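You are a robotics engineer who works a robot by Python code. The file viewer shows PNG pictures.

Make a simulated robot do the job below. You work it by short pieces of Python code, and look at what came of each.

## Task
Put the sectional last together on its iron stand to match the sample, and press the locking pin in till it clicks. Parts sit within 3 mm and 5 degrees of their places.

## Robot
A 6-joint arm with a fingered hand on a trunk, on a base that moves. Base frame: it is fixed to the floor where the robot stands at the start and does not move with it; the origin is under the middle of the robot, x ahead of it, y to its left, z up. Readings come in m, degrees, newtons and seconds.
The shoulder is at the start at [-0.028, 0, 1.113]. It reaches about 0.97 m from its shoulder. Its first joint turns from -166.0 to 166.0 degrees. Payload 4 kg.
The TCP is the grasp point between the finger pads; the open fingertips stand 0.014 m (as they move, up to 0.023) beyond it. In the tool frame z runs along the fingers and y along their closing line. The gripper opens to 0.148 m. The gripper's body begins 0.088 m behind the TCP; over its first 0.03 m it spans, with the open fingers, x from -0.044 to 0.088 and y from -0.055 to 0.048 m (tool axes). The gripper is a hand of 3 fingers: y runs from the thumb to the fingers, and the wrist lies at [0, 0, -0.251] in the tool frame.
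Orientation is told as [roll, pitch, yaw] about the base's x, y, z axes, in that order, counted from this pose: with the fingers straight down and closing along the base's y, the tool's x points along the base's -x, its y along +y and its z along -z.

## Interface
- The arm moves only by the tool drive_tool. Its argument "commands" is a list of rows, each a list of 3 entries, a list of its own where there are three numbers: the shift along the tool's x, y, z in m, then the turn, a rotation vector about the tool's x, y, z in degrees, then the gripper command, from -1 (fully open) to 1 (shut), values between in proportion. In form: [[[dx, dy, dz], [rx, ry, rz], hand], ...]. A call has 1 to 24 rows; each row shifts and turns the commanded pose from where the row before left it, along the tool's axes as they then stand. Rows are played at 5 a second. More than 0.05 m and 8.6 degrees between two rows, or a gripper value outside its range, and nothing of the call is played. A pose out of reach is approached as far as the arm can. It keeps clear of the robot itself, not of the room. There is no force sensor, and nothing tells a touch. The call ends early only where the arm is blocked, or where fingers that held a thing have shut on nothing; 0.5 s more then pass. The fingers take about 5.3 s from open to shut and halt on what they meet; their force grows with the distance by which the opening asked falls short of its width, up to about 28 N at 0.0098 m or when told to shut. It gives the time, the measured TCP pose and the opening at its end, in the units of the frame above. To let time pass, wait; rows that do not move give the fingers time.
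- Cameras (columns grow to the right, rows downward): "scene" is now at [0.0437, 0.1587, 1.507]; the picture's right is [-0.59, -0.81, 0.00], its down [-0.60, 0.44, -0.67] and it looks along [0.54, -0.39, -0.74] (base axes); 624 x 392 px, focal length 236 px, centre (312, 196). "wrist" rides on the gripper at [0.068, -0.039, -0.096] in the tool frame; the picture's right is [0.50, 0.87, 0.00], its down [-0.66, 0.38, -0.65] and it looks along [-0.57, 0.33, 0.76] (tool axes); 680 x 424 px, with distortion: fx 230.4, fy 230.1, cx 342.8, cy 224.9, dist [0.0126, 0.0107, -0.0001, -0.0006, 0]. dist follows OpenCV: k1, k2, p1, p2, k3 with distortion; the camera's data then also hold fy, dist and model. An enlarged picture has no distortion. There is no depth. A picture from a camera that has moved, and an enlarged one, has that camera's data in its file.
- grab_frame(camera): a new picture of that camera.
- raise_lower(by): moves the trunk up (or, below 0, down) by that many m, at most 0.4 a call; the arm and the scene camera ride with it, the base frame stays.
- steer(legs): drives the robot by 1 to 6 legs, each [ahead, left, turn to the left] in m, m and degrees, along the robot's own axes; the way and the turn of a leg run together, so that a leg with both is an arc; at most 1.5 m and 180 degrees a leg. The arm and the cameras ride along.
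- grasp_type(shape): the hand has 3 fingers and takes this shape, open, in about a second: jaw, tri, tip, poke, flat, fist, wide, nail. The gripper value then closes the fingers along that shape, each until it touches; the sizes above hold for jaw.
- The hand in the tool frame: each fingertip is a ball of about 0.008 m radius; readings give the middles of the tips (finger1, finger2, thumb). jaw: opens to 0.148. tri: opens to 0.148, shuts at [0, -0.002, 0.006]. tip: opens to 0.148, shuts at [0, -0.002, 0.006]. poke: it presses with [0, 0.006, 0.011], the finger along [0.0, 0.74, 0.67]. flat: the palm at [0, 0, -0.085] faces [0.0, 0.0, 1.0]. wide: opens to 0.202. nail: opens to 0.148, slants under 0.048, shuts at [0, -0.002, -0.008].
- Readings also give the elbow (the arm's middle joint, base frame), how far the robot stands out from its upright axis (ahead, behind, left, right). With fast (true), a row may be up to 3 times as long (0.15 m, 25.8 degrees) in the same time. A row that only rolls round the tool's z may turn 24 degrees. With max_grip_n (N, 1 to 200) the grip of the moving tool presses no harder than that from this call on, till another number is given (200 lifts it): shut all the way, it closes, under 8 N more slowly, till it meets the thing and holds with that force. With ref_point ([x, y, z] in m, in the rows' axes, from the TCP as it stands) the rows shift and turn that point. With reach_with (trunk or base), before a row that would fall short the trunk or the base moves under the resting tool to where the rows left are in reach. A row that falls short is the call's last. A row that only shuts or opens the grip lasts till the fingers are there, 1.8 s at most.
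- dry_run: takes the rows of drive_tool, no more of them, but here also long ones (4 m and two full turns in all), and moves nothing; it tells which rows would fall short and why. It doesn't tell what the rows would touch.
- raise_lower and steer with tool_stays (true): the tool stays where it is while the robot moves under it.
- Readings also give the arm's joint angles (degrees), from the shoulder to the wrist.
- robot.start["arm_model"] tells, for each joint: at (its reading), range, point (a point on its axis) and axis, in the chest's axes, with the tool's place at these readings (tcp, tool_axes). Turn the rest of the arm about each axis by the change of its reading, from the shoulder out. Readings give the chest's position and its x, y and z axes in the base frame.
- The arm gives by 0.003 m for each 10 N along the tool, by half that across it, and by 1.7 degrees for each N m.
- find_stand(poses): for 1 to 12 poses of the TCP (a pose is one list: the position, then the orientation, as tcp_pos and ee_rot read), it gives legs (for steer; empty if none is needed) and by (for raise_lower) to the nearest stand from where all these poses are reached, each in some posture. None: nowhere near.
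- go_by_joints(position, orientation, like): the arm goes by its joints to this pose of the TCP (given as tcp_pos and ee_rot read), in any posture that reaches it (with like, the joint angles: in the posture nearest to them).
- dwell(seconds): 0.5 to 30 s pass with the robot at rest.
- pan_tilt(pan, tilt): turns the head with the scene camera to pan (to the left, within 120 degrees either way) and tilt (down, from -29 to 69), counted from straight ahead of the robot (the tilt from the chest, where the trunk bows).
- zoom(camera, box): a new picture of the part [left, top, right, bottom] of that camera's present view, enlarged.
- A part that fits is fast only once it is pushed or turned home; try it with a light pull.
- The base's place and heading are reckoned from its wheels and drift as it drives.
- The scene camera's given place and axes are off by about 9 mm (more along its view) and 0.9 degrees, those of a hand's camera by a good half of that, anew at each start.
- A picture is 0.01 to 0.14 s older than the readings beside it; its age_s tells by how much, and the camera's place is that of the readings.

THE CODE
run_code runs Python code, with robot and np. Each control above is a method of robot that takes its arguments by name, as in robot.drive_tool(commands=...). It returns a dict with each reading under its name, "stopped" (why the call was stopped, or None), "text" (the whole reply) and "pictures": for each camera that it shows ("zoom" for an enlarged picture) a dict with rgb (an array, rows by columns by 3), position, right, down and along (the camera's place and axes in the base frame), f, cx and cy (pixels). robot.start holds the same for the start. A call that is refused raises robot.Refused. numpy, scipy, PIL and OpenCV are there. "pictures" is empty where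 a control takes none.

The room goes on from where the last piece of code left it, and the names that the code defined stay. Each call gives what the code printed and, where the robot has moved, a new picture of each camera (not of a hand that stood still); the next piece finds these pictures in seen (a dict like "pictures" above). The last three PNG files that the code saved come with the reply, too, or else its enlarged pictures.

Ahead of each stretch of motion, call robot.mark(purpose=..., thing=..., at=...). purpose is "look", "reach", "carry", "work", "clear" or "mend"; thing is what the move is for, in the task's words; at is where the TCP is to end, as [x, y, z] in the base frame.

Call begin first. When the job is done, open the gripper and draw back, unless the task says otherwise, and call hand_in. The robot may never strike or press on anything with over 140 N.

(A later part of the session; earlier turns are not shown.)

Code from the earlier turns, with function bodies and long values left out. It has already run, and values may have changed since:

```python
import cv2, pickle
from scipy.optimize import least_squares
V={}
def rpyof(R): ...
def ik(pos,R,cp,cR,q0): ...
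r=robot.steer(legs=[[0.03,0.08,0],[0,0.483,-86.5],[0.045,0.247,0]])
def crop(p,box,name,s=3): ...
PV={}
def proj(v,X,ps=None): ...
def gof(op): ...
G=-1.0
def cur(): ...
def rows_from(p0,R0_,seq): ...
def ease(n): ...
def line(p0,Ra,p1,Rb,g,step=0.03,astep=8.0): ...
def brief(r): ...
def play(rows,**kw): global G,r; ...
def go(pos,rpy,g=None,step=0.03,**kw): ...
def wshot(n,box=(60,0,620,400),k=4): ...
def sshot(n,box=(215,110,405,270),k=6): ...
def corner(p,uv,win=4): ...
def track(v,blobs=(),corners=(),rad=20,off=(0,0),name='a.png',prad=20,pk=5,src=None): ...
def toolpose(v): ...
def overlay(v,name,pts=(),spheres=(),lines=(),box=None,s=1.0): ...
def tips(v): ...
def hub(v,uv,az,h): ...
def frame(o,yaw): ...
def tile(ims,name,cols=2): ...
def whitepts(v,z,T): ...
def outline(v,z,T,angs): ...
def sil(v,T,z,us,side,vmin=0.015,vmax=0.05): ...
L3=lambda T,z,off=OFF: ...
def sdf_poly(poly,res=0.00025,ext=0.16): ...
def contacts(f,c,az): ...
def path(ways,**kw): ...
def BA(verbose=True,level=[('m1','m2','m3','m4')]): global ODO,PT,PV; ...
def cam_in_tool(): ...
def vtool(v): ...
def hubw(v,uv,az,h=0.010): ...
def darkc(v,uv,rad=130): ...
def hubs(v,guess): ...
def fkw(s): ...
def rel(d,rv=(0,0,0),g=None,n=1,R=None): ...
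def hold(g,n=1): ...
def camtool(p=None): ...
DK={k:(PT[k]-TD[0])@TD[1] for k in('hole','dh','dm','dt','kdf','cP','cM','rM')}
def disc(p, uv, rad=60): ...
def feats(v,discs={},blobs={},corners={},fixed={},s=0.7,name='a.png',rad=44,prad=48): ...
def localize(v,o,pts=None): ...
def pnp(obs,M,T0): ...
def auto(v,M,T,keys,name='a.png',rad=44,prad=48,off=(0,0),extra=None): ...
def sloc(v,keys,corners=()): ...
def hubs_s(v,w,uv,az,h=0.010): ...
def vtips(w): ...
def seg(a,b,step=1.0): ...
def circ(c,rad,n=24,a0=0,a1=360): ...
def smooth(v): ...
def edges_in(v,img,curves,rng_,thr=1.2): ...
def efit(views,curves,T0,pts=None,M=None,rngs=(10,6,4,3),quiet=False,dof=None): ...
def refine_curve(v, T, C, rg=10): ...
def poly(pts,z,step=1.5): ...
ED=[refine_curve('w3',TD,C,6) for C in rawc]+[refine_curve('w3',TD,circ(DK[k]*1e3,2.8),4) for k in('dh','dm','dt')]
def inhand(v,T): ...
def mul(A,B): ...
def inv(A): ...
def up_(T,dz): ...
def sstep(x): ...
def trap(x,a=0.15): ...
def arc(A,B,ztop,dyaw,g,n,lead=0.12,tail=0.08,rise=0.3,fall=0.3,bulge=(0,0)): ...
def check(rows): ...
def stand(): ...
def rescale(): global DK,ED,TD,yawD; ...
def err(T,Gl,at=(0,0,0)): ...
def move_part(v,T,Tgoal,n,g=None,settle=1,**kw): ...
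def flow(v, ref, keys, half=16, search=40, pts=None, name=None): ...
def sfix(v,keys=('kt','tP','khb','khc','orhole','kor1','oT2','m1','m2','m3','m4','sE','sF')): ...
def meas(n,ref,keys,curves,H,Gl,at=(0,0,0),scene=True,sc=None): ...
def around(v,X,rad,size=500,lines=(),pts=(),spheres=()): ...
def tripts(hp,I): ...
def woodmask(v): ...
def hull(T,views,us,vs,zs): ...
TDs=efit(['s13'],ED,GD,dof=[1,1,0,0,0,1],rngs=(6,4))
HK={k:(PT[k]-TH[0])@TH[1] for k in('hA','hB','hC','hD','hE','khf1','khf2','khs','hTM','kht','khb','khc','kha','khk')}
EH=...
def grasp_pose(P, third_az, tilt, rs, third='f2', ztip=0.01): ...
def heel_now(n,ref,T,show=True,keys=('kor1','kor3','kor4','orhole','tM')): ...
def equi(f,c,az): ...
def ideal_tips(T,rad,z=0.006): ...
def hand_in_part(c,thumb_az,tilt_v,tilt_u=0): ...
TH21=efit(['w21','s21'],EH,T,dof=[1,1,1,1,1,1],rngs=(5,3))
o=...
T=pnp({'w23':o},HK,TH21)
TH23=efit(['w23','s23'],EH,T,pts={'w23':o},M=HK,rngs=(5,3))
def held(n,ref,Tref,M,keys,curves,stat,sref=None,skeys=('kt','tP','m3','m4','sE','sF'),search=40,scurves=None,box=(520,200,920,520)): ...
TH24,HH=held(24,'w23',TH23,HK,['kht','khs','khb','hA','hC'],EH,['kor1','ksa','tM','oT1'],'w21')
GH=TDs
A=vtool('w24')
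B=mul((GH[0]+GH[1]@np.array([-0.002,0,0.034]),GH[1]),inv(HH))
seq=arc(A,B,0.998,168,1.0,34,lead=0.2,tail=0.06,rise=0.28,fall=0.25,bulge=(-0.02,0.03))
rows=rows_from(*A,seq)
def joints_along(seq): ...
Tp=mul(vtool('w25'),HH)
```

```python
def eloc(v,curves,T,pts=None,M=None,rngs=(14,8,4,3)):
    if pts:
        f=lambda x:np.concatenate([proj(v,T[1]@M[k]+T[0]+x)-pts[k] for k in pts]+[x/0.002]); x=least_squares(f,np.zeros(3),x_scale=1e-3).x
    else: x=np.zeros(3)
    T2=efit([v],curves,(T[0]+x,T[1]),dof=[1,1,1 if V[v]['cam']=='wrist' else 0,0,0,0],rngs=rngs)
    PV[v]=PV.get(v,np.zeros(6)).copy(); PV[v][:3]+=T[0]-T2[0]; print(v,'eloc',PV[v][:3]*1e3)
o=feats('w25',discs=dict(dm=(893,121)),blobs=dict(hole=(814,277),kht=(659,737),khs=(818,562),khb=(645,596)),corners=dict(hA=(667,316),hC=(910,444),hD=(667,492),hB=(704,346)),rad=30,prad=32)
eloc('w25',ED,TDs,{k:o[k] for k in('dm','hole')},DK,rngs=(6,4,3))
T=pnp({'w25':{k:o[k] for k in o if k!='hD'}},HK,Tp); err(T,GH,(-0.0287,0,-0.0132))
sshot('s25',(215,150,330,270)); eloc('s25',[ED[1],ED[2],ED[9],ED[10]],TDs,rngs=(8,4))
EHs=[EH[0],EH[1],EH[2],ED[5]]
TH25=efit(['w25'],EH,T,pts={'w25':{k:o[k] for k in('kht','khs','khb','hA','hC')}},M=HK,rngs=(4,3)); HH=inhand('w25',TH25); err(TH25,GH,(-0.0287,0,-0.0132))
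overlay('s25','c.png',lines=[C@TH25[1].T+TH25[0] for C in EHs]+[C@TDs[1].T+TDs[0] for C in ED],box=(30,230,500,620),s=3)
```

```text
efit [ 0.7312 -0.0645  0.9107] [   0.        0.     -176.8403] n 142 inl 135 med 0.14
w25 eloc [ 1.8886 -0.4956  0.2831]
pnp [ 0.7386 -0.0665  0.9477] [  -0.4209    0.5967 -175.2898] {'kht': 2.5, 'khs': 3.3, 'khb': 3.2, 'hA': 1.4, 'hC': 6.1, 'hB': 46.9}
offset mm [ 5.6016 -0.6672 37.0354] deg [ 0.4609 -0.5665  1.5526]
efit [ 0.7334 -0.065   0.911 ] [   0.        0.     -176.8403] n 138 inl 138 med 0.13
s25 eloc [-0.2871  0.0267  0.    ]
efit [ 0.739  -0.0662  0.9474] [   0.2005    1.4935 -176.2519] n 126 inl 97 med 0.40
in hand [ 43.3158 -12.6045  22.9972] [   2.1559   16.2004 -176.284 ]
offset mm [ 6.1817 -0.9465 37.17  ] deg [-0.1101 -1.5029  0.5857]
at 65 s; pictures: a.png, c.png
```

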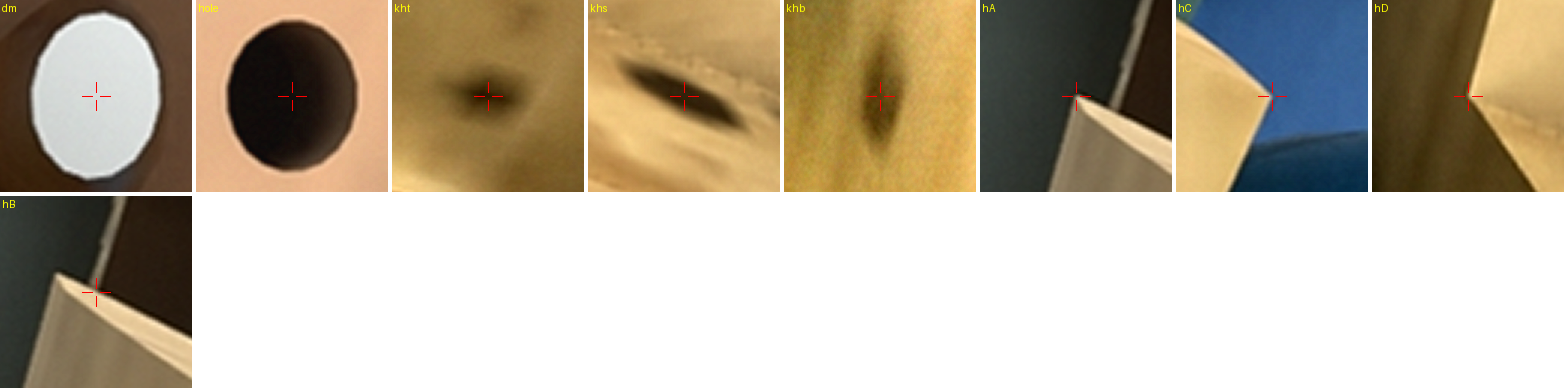

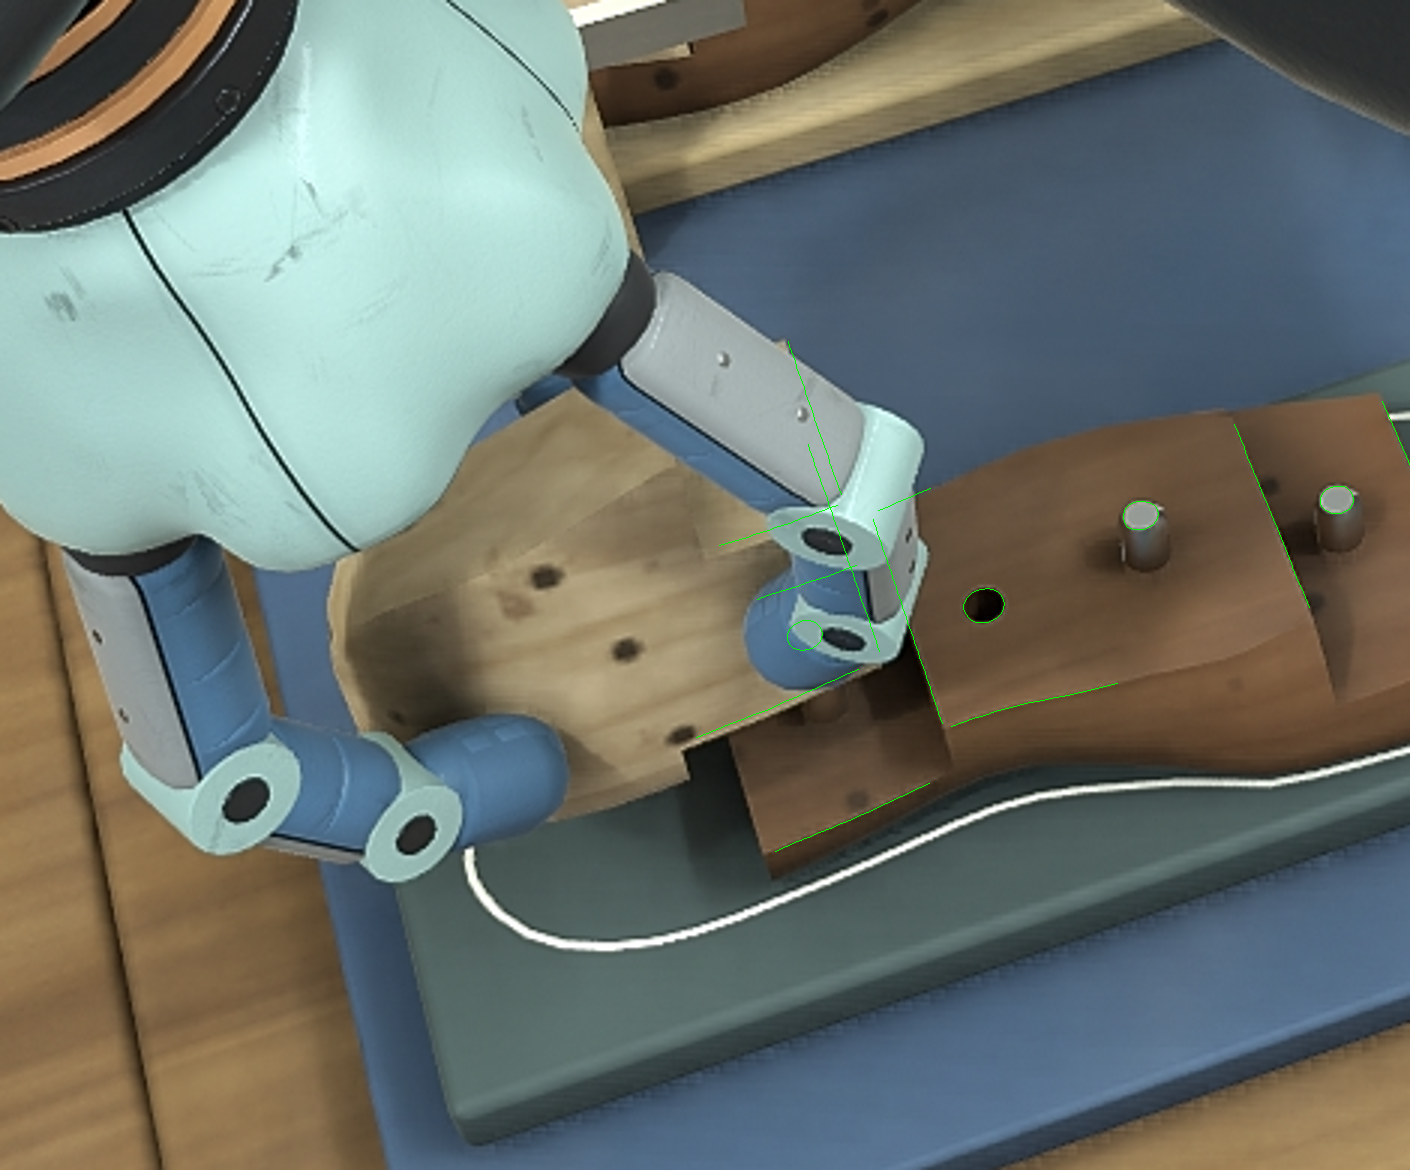

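```python
print(o)
print({k:np.round(v*1e3,1) for k,v in HK.items()})
for i,C in enumerate(EH): print(i,len(C),np.round(C[0]*1e3,1),np.round(C[len(C)//2]*1e3,1),np.round(C[-1]*1e3,1))
overlay('w25','a.png',lines=[C@TH25[1].T+TH25[0] for C in EH]+[C@TDs[1].T+TDs[0] for C in ED],s=0.7)
overlay('s25','b.png',lines=[C@TH25[1].T+TH25[0] for C in EH]+[C@TDs[1].T+TDs[0] for C in ED],box=(520,200,920,520),s=3)
```

```text
{'dm': (1276.9795532226562, 173.221435546875), 'hole': (np.float64(1164.8116202306041), np.float64(395.98208180264066)), 'kht': (np.float64(940.3960612691466), np.float64(1053.5730306345733)), 'khs': (np.float64(1167.703171530673), np.float64(803.2823853484217)), 'khb': (np.float64(920.9947743248242), np.float64(852.3840640029597)), 'hA': (949.3962605545631, 450.1211191898875), 'hC': (1301.2913017809676, 635.9081917047298), 'hD': (952.261007515695, 705.3307238106805), 'hB': (962.7610883783011, 456.1883984413519)}
{'hA': array([-12.8,  24.6, -13.2]), 'hB': array([-12.8,  18.9,  22.9]), 'hC': array([-12.8, -15.1,  22.8]), 'hD': array([-33.9,  16.2,  24.2]), 'hE': array([-45.3,  24. , -13.6]), 'khf1': array([-12.8,  12.2,  -3.3]), 'khf2': array([-12.7, -10.8,  -6.1]), 'khs': array([-34.2,  -8. ,  27.8]), 'hTM': array([-34.1, -10.5,  41. ]), 'kht': array([-73.7,   3.5,  27.4]), 'khb': array([-50. ,  14.2,  25.6]), 'khc': array([-42.6,  22.2,   1.8]), 'kha': array([-85.7,  11.7,  -5.3]), 'khk': array([-89.4,   1.2,   9.2])}
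0 30 [-12.8  17.   22.9] [-12.9   1.2  22.9] [-12.8 -13.5  22.9]
1 42 [-12.8  23.  -13.2] [-12.8   1.5 -13.2] [-12.8 -19.  -13.2]
2 18 [-13.8 -15.2  22.8] [-23.5 -15.7  22.8] [-32.  -15.8  22.9]
3 18 [-13.8  18.8  22.9] [-23.5  17.6  22.9] [-32.1  16.8  22.9]
4 18 [-34.2  -9.5  41. ] [-34.2   0.   41. ] [-34.2   8.5  41. ]
at 65 s; pictures: a.png, b.png
```

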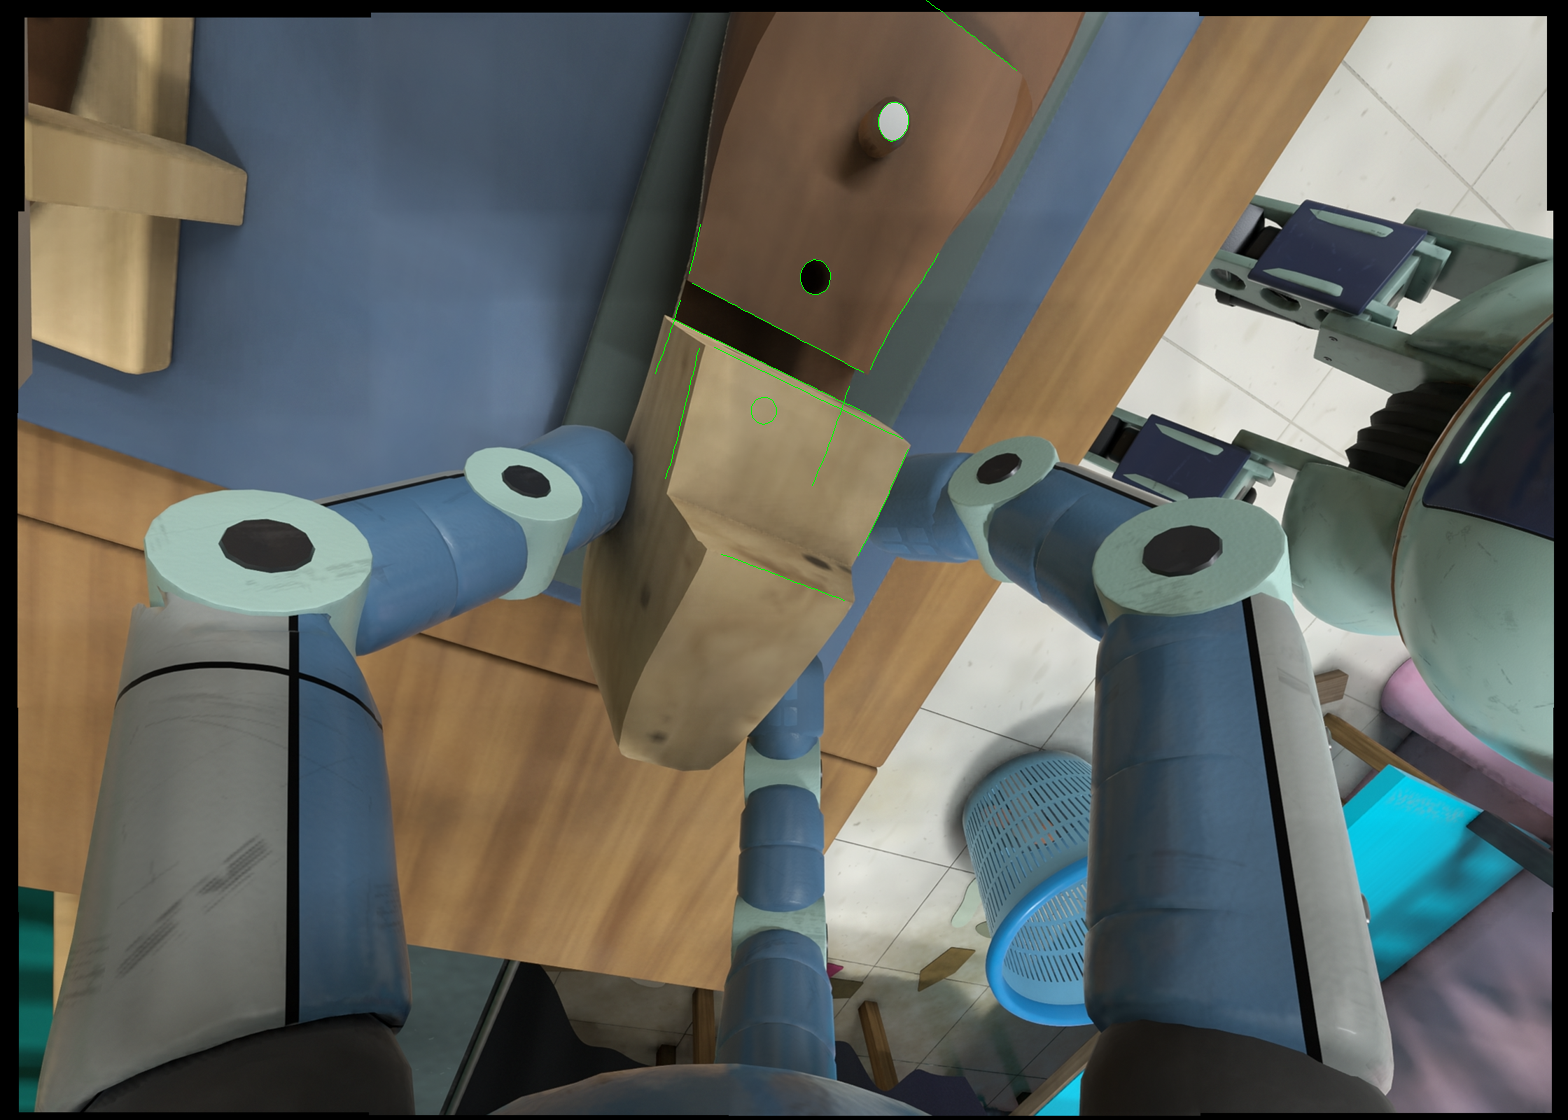

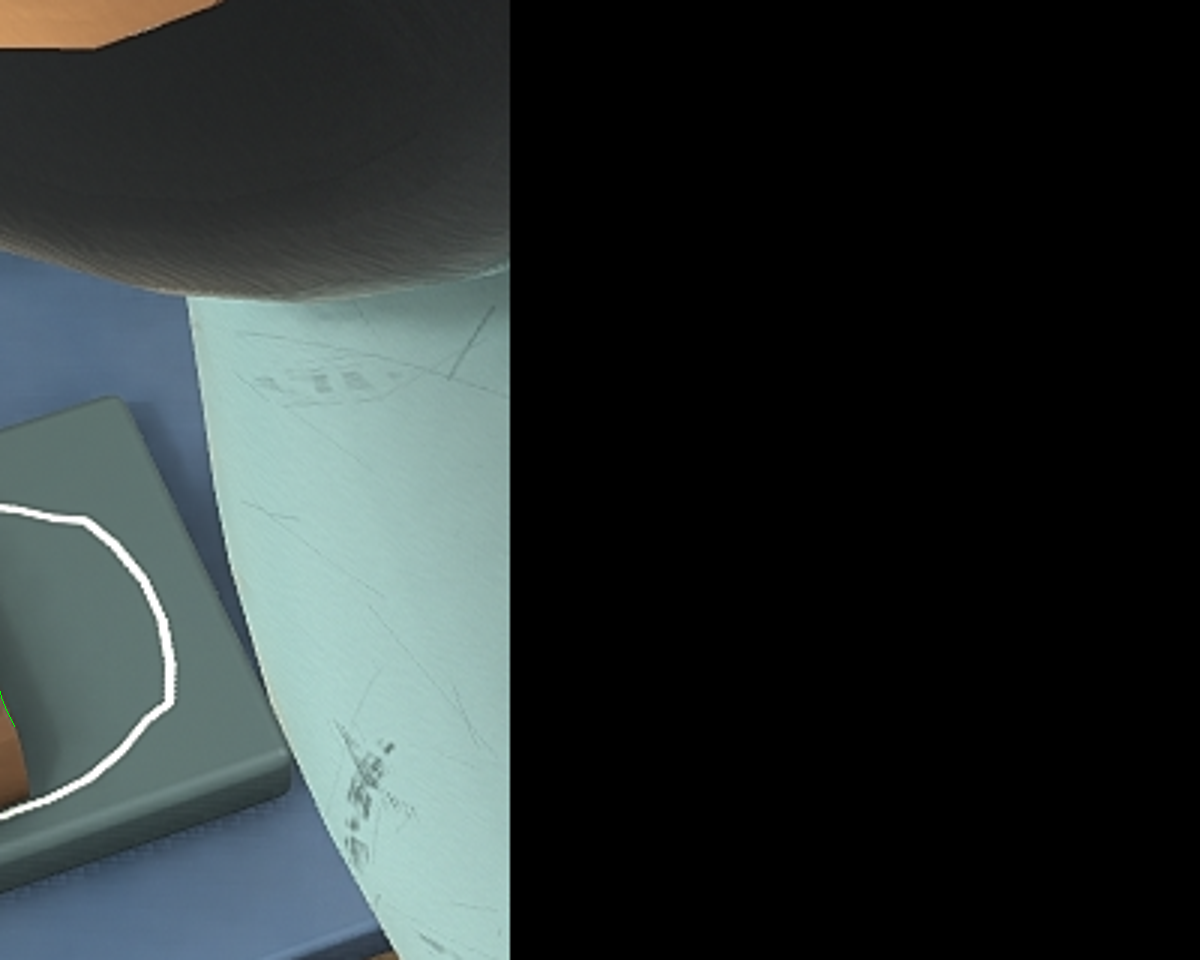

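```python
print(V['s25']['rgb'].shape, V['s25'].get('box'), V['s25']['cx'],V['s25']['cy'],V['s25']['f'])
o25=dict(o); 
o2=feats('w25',corners={'hB':(705,346),'hTM':(852,602)},fixed={'hTP':(706,550)})
o25.update(o2); print(o2)
crop(V['w25'],(880,400,1380,900),'b.png',2.4)
T=pnp({'w25':o25},HK,TH25); err(T,GH,(-0.0287,0,-0.013))
overlay('s25','c.png',lines=[C@T[1].T+T[0] for C in EH+[ED[5]]]+[C@TDs[1].T+TDs[0] for C in ED],s=1.6)
```

```text
(720, 690, 3) None 582.0 276.0 1418.4
{'hB': (960.9940272175492, 455.7843420556369), 'hTM': (1221.384019831039, 858.3996863176549), 'hTP': (np.float64(1008.5714285714287), np.float64(785.7142857142858))}
pnp [ 0.7388 -0.0664  0.9472] [   0.3415    1.3803 -175.7881] {'kht': 3.5, 'khs': 2.5, 'khb': 1.8, 'hA': 0.7, 'hC': 6.1, 'hD': 0.7, 'hB': 50.9, 'hTM': 3.9}
offset mm [ 5.9558 -0.9067 36.9512] deg [-0.2521 -1.3994  1.048 ]
at 65 s; pictures: a.png, b.png, c.png
```

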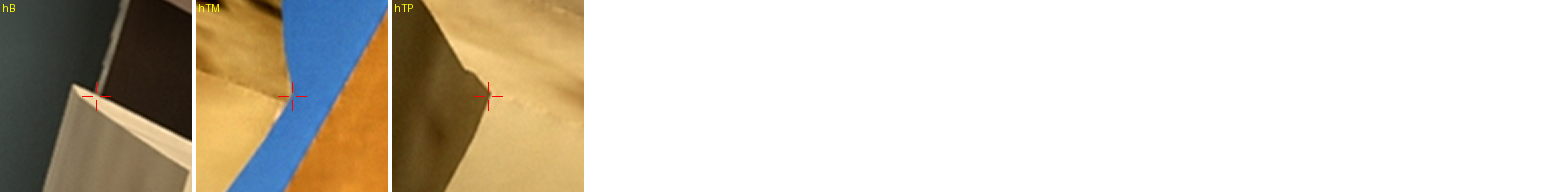

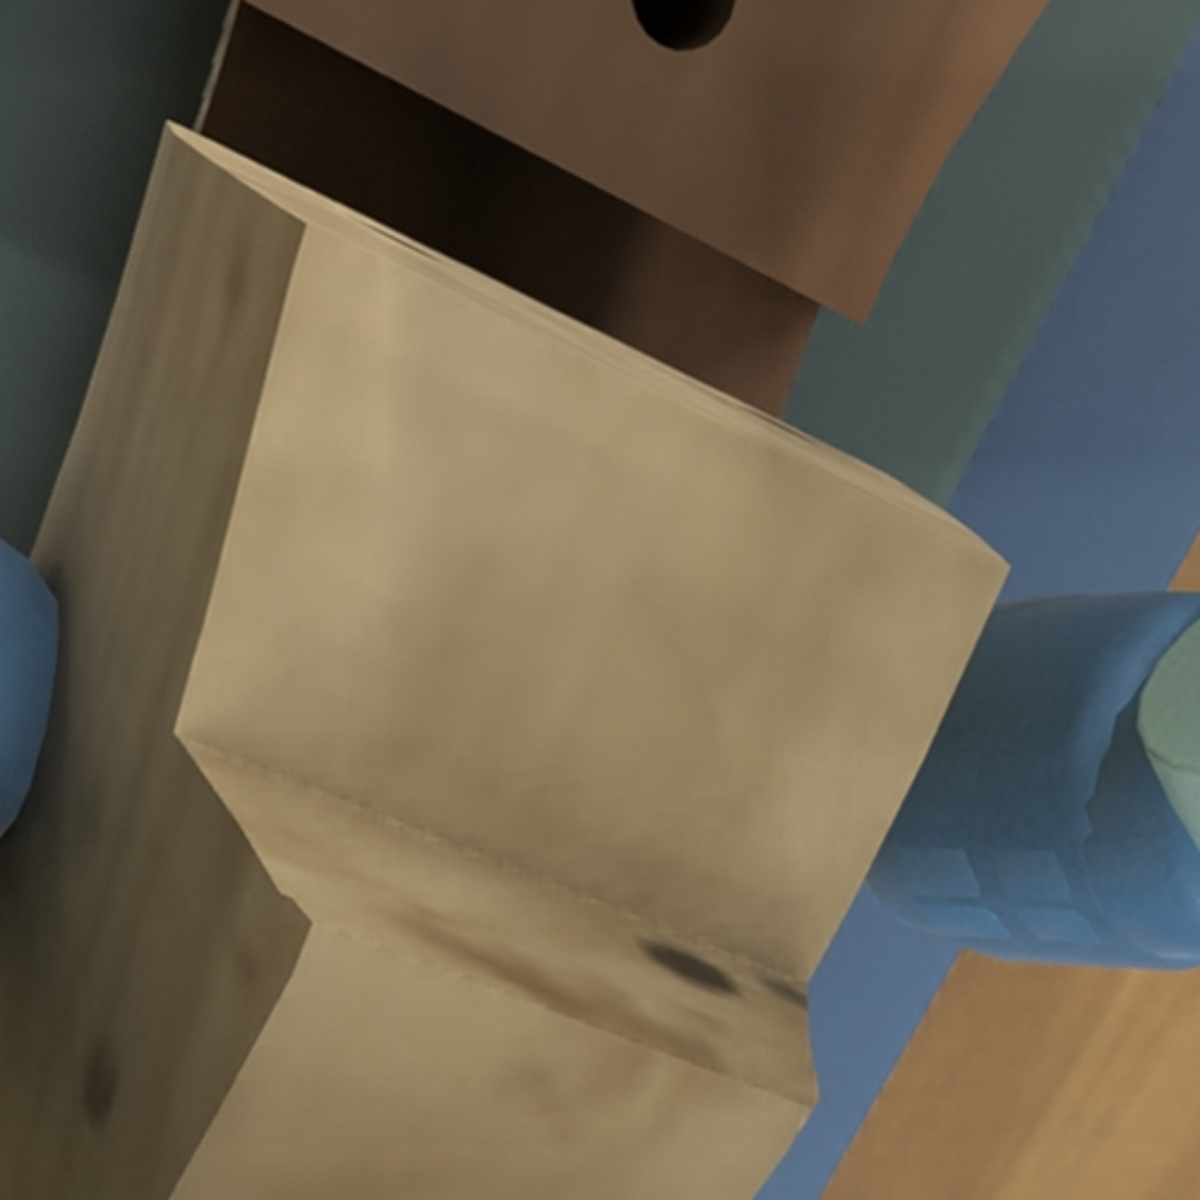

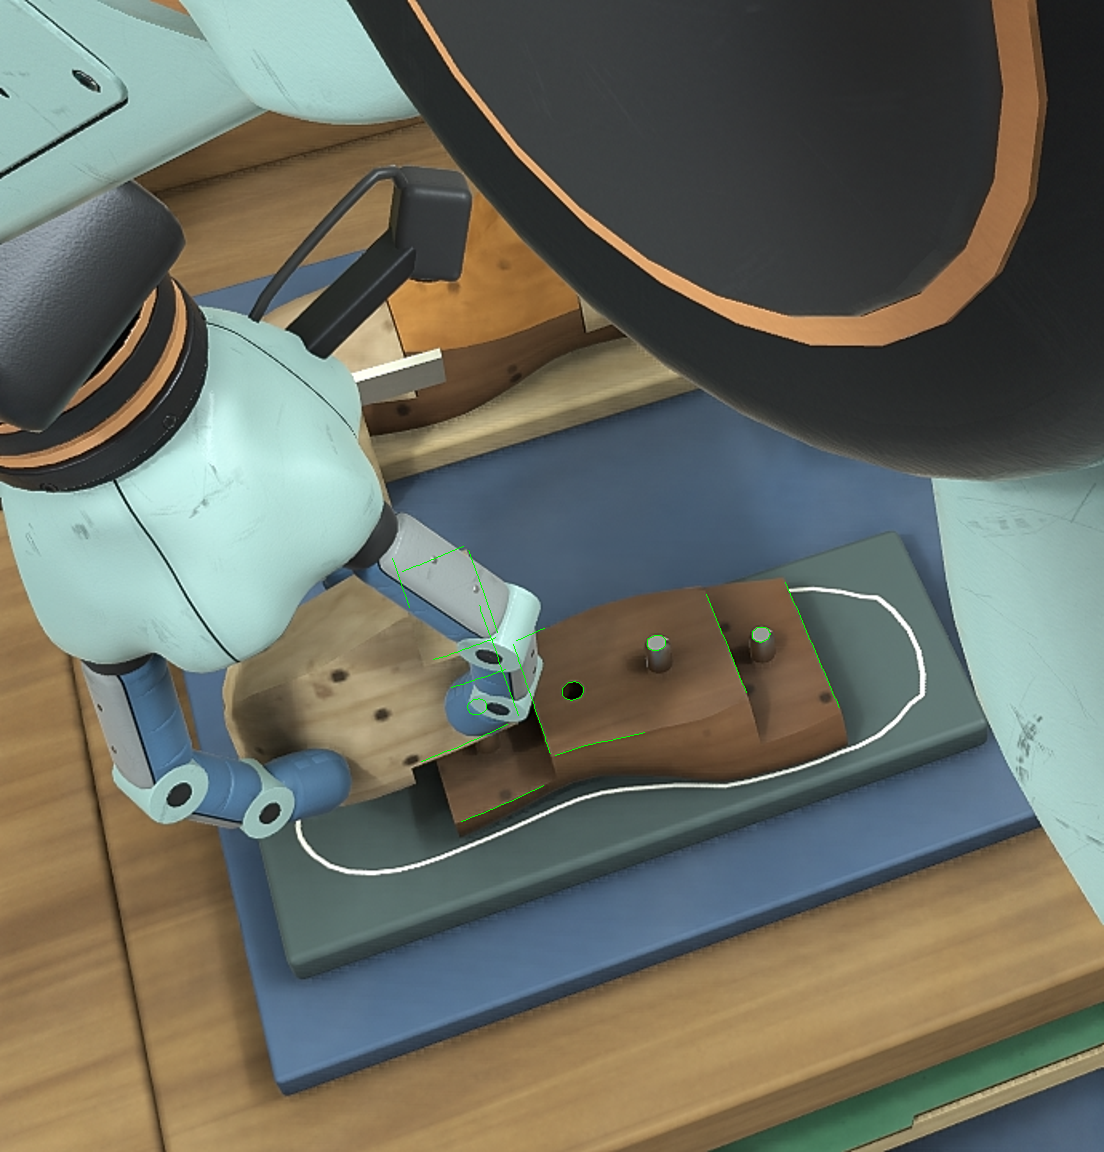

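```python
o25['hB']=(880+306/2.4,400+223/2.4)
T=pnp({'w25':o25},HK,TH25); err(T,GH,(-0.0287,0,-0.013))
for k in o25:
    if k in HK: print(k, np.round(proj('w25',T[1]@HK[k]+T[0])-o25[k],1))
T2=efit(['w25','s25'],{'w25':EH[1:4],'s25':[ED[5]]},T,pts={'w25':o25},M=HK,rngs=(8,5,3)); err(T2,GH,(-0.0287,0,-0.013))
overlay('w25','b.png',lines=[C@T2[1].T+T2[0] for C in EH],pts=[T2[1]@HK[k]+T2[0] for k in HK],box=(800,400,1400,1120),s=1.7)
```

```text
pnp [ 0.7392 -0.0659  0.9461] [   1.4836    1.4837 -176.5403] {'kht': 0.9, 'khs': 1.0, 'khb': 1.1, 'hA': 0.7, 'hC': 0.8, 'hD': 4.9, 'hB': 1.4, 'hTM': 2.7}
offset mm [ 6.4438 -1.0804 35.8596] deg [-1.3954 -1.5668  0.2807]
kht [-0.3  0.9]
khs [-0.3 -1. ]
khb [ 0.6 -1. ]
hA [-0.6  0.4]
hC [-0.1 -0.8]
hD [4.6 1.7]
hB [ 0.2 -1.4]
hTM [-2.2  1.6]
efit [ 0.7391 -0.0658  0.9462] [   1.0954    1.0394 -176.4569] n 110 inl 102 med 0.20
offset mm [ 6.2575 -0.8304 35.7689] deg [-1.0327 -1.1017  0.3734]
at 65 s; pictures: b.png
```

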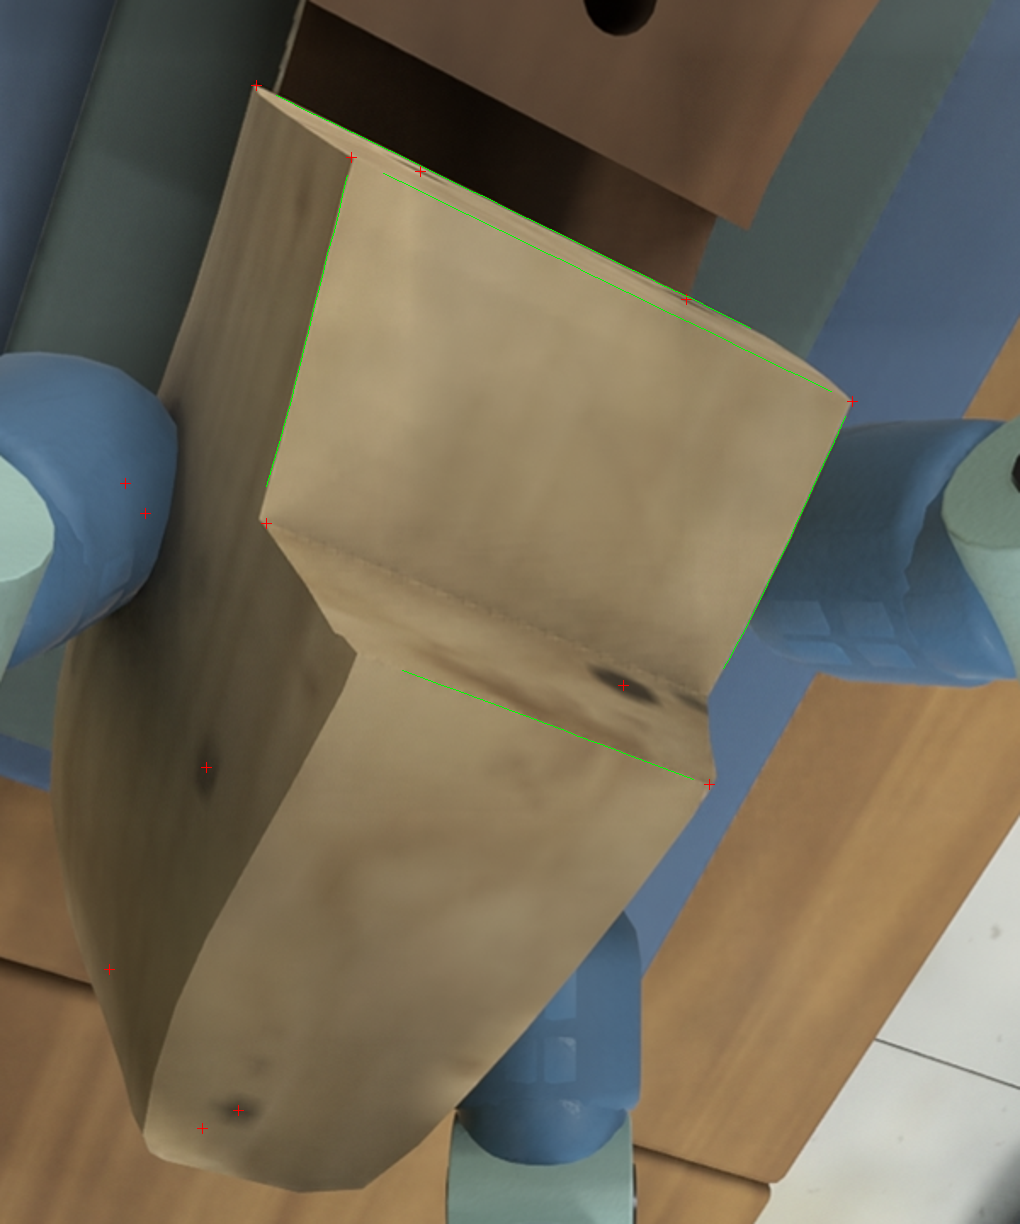

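```python
TH25=T2
try:
    tp=vtips('w25'); print([np.round((TH25[1].T@(np.array(p)-TH25[0]))*1e3,1) for p in (tp.values() if isinstance(tp,dict) else tp)])
except Exception as e: print(e)
A=vtool('w25'); Bf=mul(GH,mul(inv(TH25),A)); print(Bf[0],rpyof(Bf[1]))
robot.mark(purpose='carry',thing='heel of the last',at=[float(a) for a in Bf[0]])
move_part('w25',TH25,up_(GH,0.0235),3)
wshot('w26'); sshot('s26',(215,150,330,270))
```

```text
[array([-26.2, -24.5,  14.8]), array([-71.2, -23.6,   2.4]), array([-44. ,  26.8,   4.8])]
[ 0.781  -0.0534  0.9228] [ 2.1221 15.8906  0.383 ]
t 66.0 tcp [0.7789, -0.0524, 0.946] [2.0, 15.6, 0.4] open 0.0516 stopped None 
 tips [[0.0229, 0.0143, 0.004], [-0.0238, 0.0156, 0.0036], [0.0006, -0.0362, 0.0062]] radii [27.  28.5 36.2] 
 q [-30.0, 28.2, 0.0, 97.9, -19.0, 58.5, -135.9] chest [0.5705, 0.4172, 1.1176] {"joints allow a turn about the tool's z of": [300.0, -30.0]}
at 66 s; pictures: scene, wrist, 771_zoom.png, 772_zoom.png, 773_zoom.png
```

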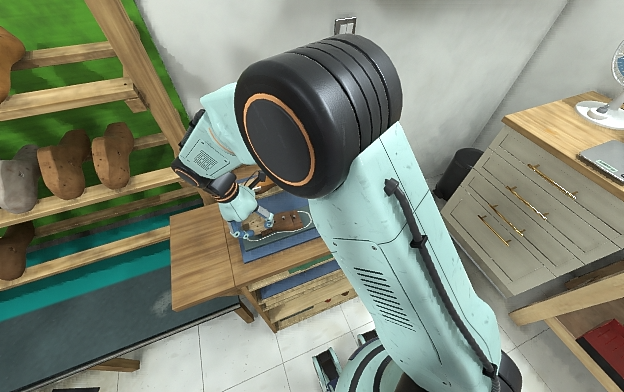

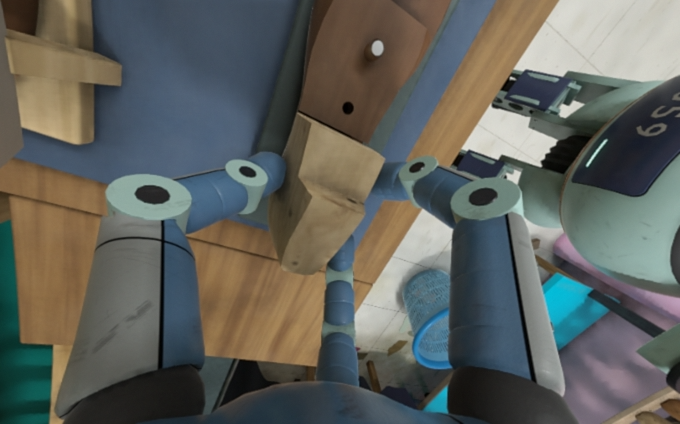

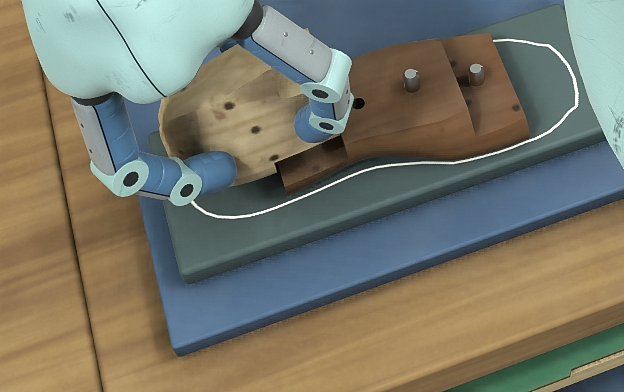

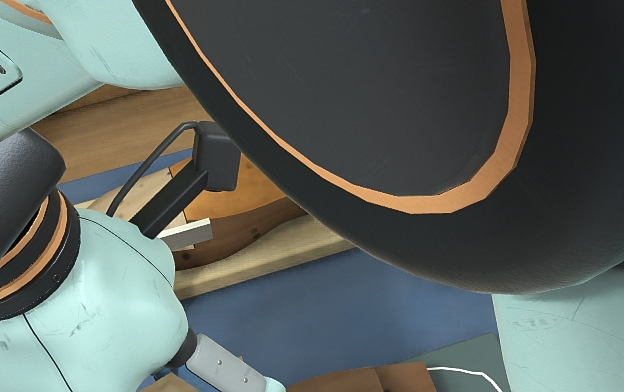

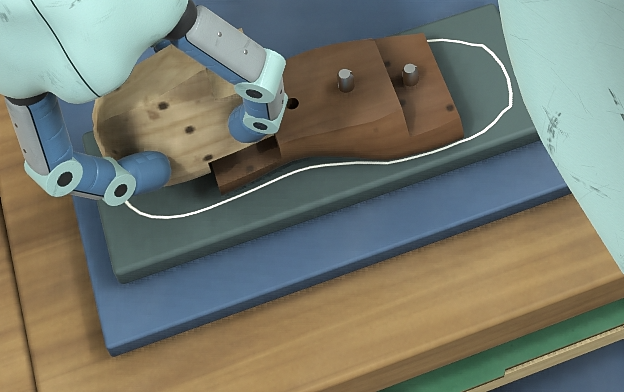

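```python
def track(v,ref,o,keys=None,h=22,search=14):
    out={}
    for k in (keys or o):
        uv=np.array(o[k]); c=np.floor(uv).astype(int)
        tp=V[ref]['rgb'][c[1]-h:c[1]+h+1,c[0]-h:c[0]+h+1]; ww=V[v]['rgb'][c[1]-h-search:c[1]+h+search+1,c[0]-h-search:c[0]+h+search+1]
        m=cv2.matchTemplate(ww,tp,cv2.TM_CCOEFF_NORMED); j,i=np.unravel_index(m.argmax(),m.shape)
        if m.max()<0.7 or i in (0,2*search) or j in (0,2*search): print('lost',k,m.max()); continue
        di=.5*(m[j,i-1]-m[j,i+1])/(m[j,i-1]-2*m[j,i]+m[j,i+1]); dj=.5*(m[j-1,i]-m[j+1,i])/(m[j-1,i]-2*m[j,i]+m[j+1,i])
        out[k]=(uv[0]+i+di-search,uv[1]+j+dj-search)
    print({k:np.round(np.array(out[k])-o[k],1).tolist() for k in out}); return out
for i,C in enumerate(ED): print(i,np.round(C[0]*1e3,1),np.round(C[-1]*1e3,1))
PV['w26']=PV['w25'].copy(); PV['s26']=PV['s25'].copy()
od=feats('w26',discs={'dm':((377-60)*4*.7,47*4*.7)},blobs={'hole':((348-60)*4*.7,108*4*.7)})
overlay('w26','b.png',lines=[C@TDs[1].T+TDs[0] for C in ED],box=(700,0,1600,1120),s=1.2)
```

```text
0 [-12.3 -19.    0. ] [-12.3  23.    0. ]
1 [ 49.3 -20.1   0. ] [49.4 19.   0. ]
2 [ 76.4 -28.1 -13.2] [ 76.6  23.1 -13.2]
3 [-11.  -20.1   0. ] [ 16.  -22.3   0. ]
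4 [-11.   24.4   0. ] [-1.8 25.4  0. ]
5 [-43.1 -23.7 -13.2] [-16.7 -20.9 -13.2]
6 [-34.1  23.9 -13.2] [-16.8  24.2 -13.2]
7 [3.4 0.  0. ] [ 3.4 -0.   0. ]
8 [-25.9   0.    8. ] [-25.9  -0.    8. ]
9 [30.8  0.  11. ] [30.8 -0.  11. ]
10 [63.7 -0.  -2.7] [63.7 -0.  -2.7]
at 66 s; pictures: a.png, b.png
```

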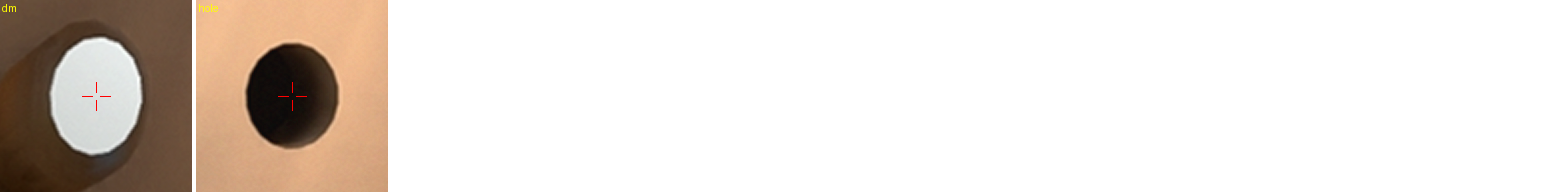

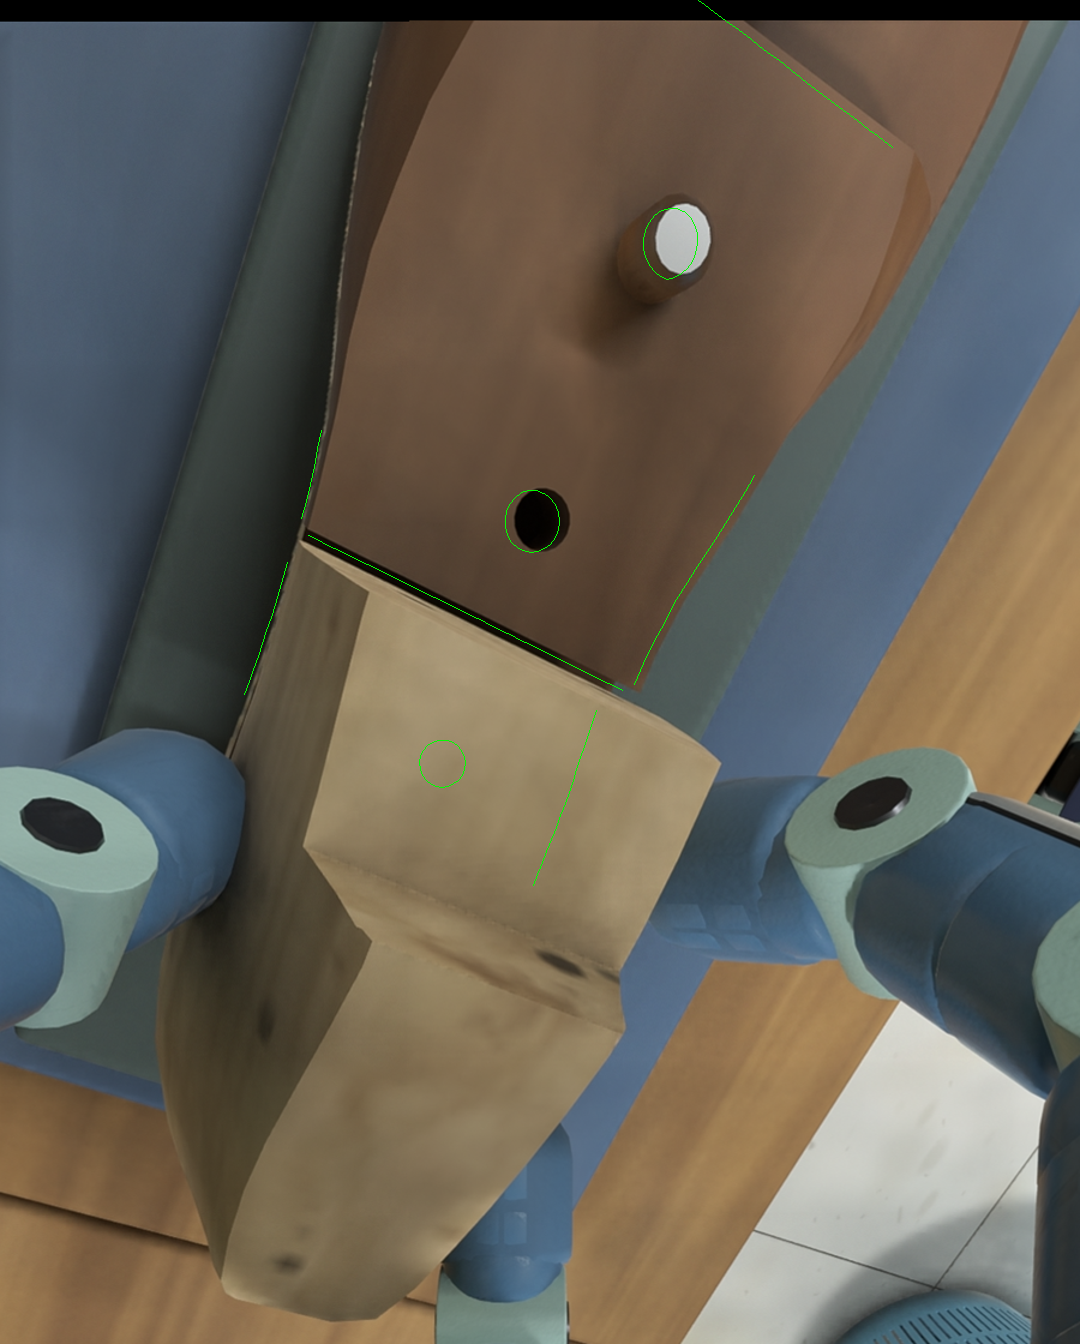

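```python
EDw=[ED[i] for i in (0,1,3,4,7,9)]
eloc('w26',EDw,TDs,od,DK,rngs=(4,3,3))
o26=track('w26','w25',{k:o25[k] for k in ['kht','khs','khb','hB','hC','hD','hTM']})
o26['hA']=corner(V['w26'],np.array(o25['hA'])); print(o26['hA'],o25['hA'])
T=mul(vtool('w26'),mul(inv(vtool('w25')),TH25)); err(T,GH,(-0.0287,0,-0.013))
eloc('s26',[ED[i] for i in (1,2,3,5,9,10)],TDs,rngs=(6,4,3))
TH26=efit(['w26','s26'],{'w26':EH[1:4],'s26':[ED[5]]},T,pts={'w26':o26},M=HK,rngs=(4,3)); err(TH26,GH,(-0.0287,0,-0.013))
overlay('w26','b.png',lines=[C@TDs[1].T+TDs[0] for C in EDw]+[C@TH26[1].T+TH26[0] for C in EH],box=(800,0,1500,900),s=1.4)
overlay('s26','c.png',lines=[C@TH26[1].T+TH26[0] for C in [ED[5]]]+[C@TDs[1].T+TDs[0] for C in ED],box=(100,300,600,620),s=2.6)
```

```text
efit [ 0.7324 -0.0642  0.9117] [   0.        0.     -176.8403] n 132 inl 130 med 0.20
w26 eloc [ 2.5462 -1.3077 -0.49  ]
{'kht': [-0.5, 0.2], 'khs': [-0.1, 0.0], 'khb': [-0.1, -0.0], 'hB': [-0.1, 0.1], 'hC': [-0.0, 0.1], 'hD': [-0.0, -0.0], 'hTM': [0.2, 0.2]}
(949.150303502734, 448.92654537636946) (949.3962605545631, 450.1211191898875)
offset mm [ 0.4981 -0.0291 23.6952] deg [-0.1133 -0.2779 -0.0153]
efit [ 0.7331 -0.0649  0.911 ] [   0.        0.     -176.8403] n 169 inl 169 med 0.15
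s26 eloc [-0.2527 -0.0311  0.    ]
efit [ 0.7335 -0.0649  0.9345] [  -0.0183    0.2353 -176.8881] n 110 inl 101 med 0.13
offset mm [ 0.4856  0.0564 23.6571] deg [ 0.0311 -0.234  -0.0478]
at 66 s; pictures: b.png, c.png
```

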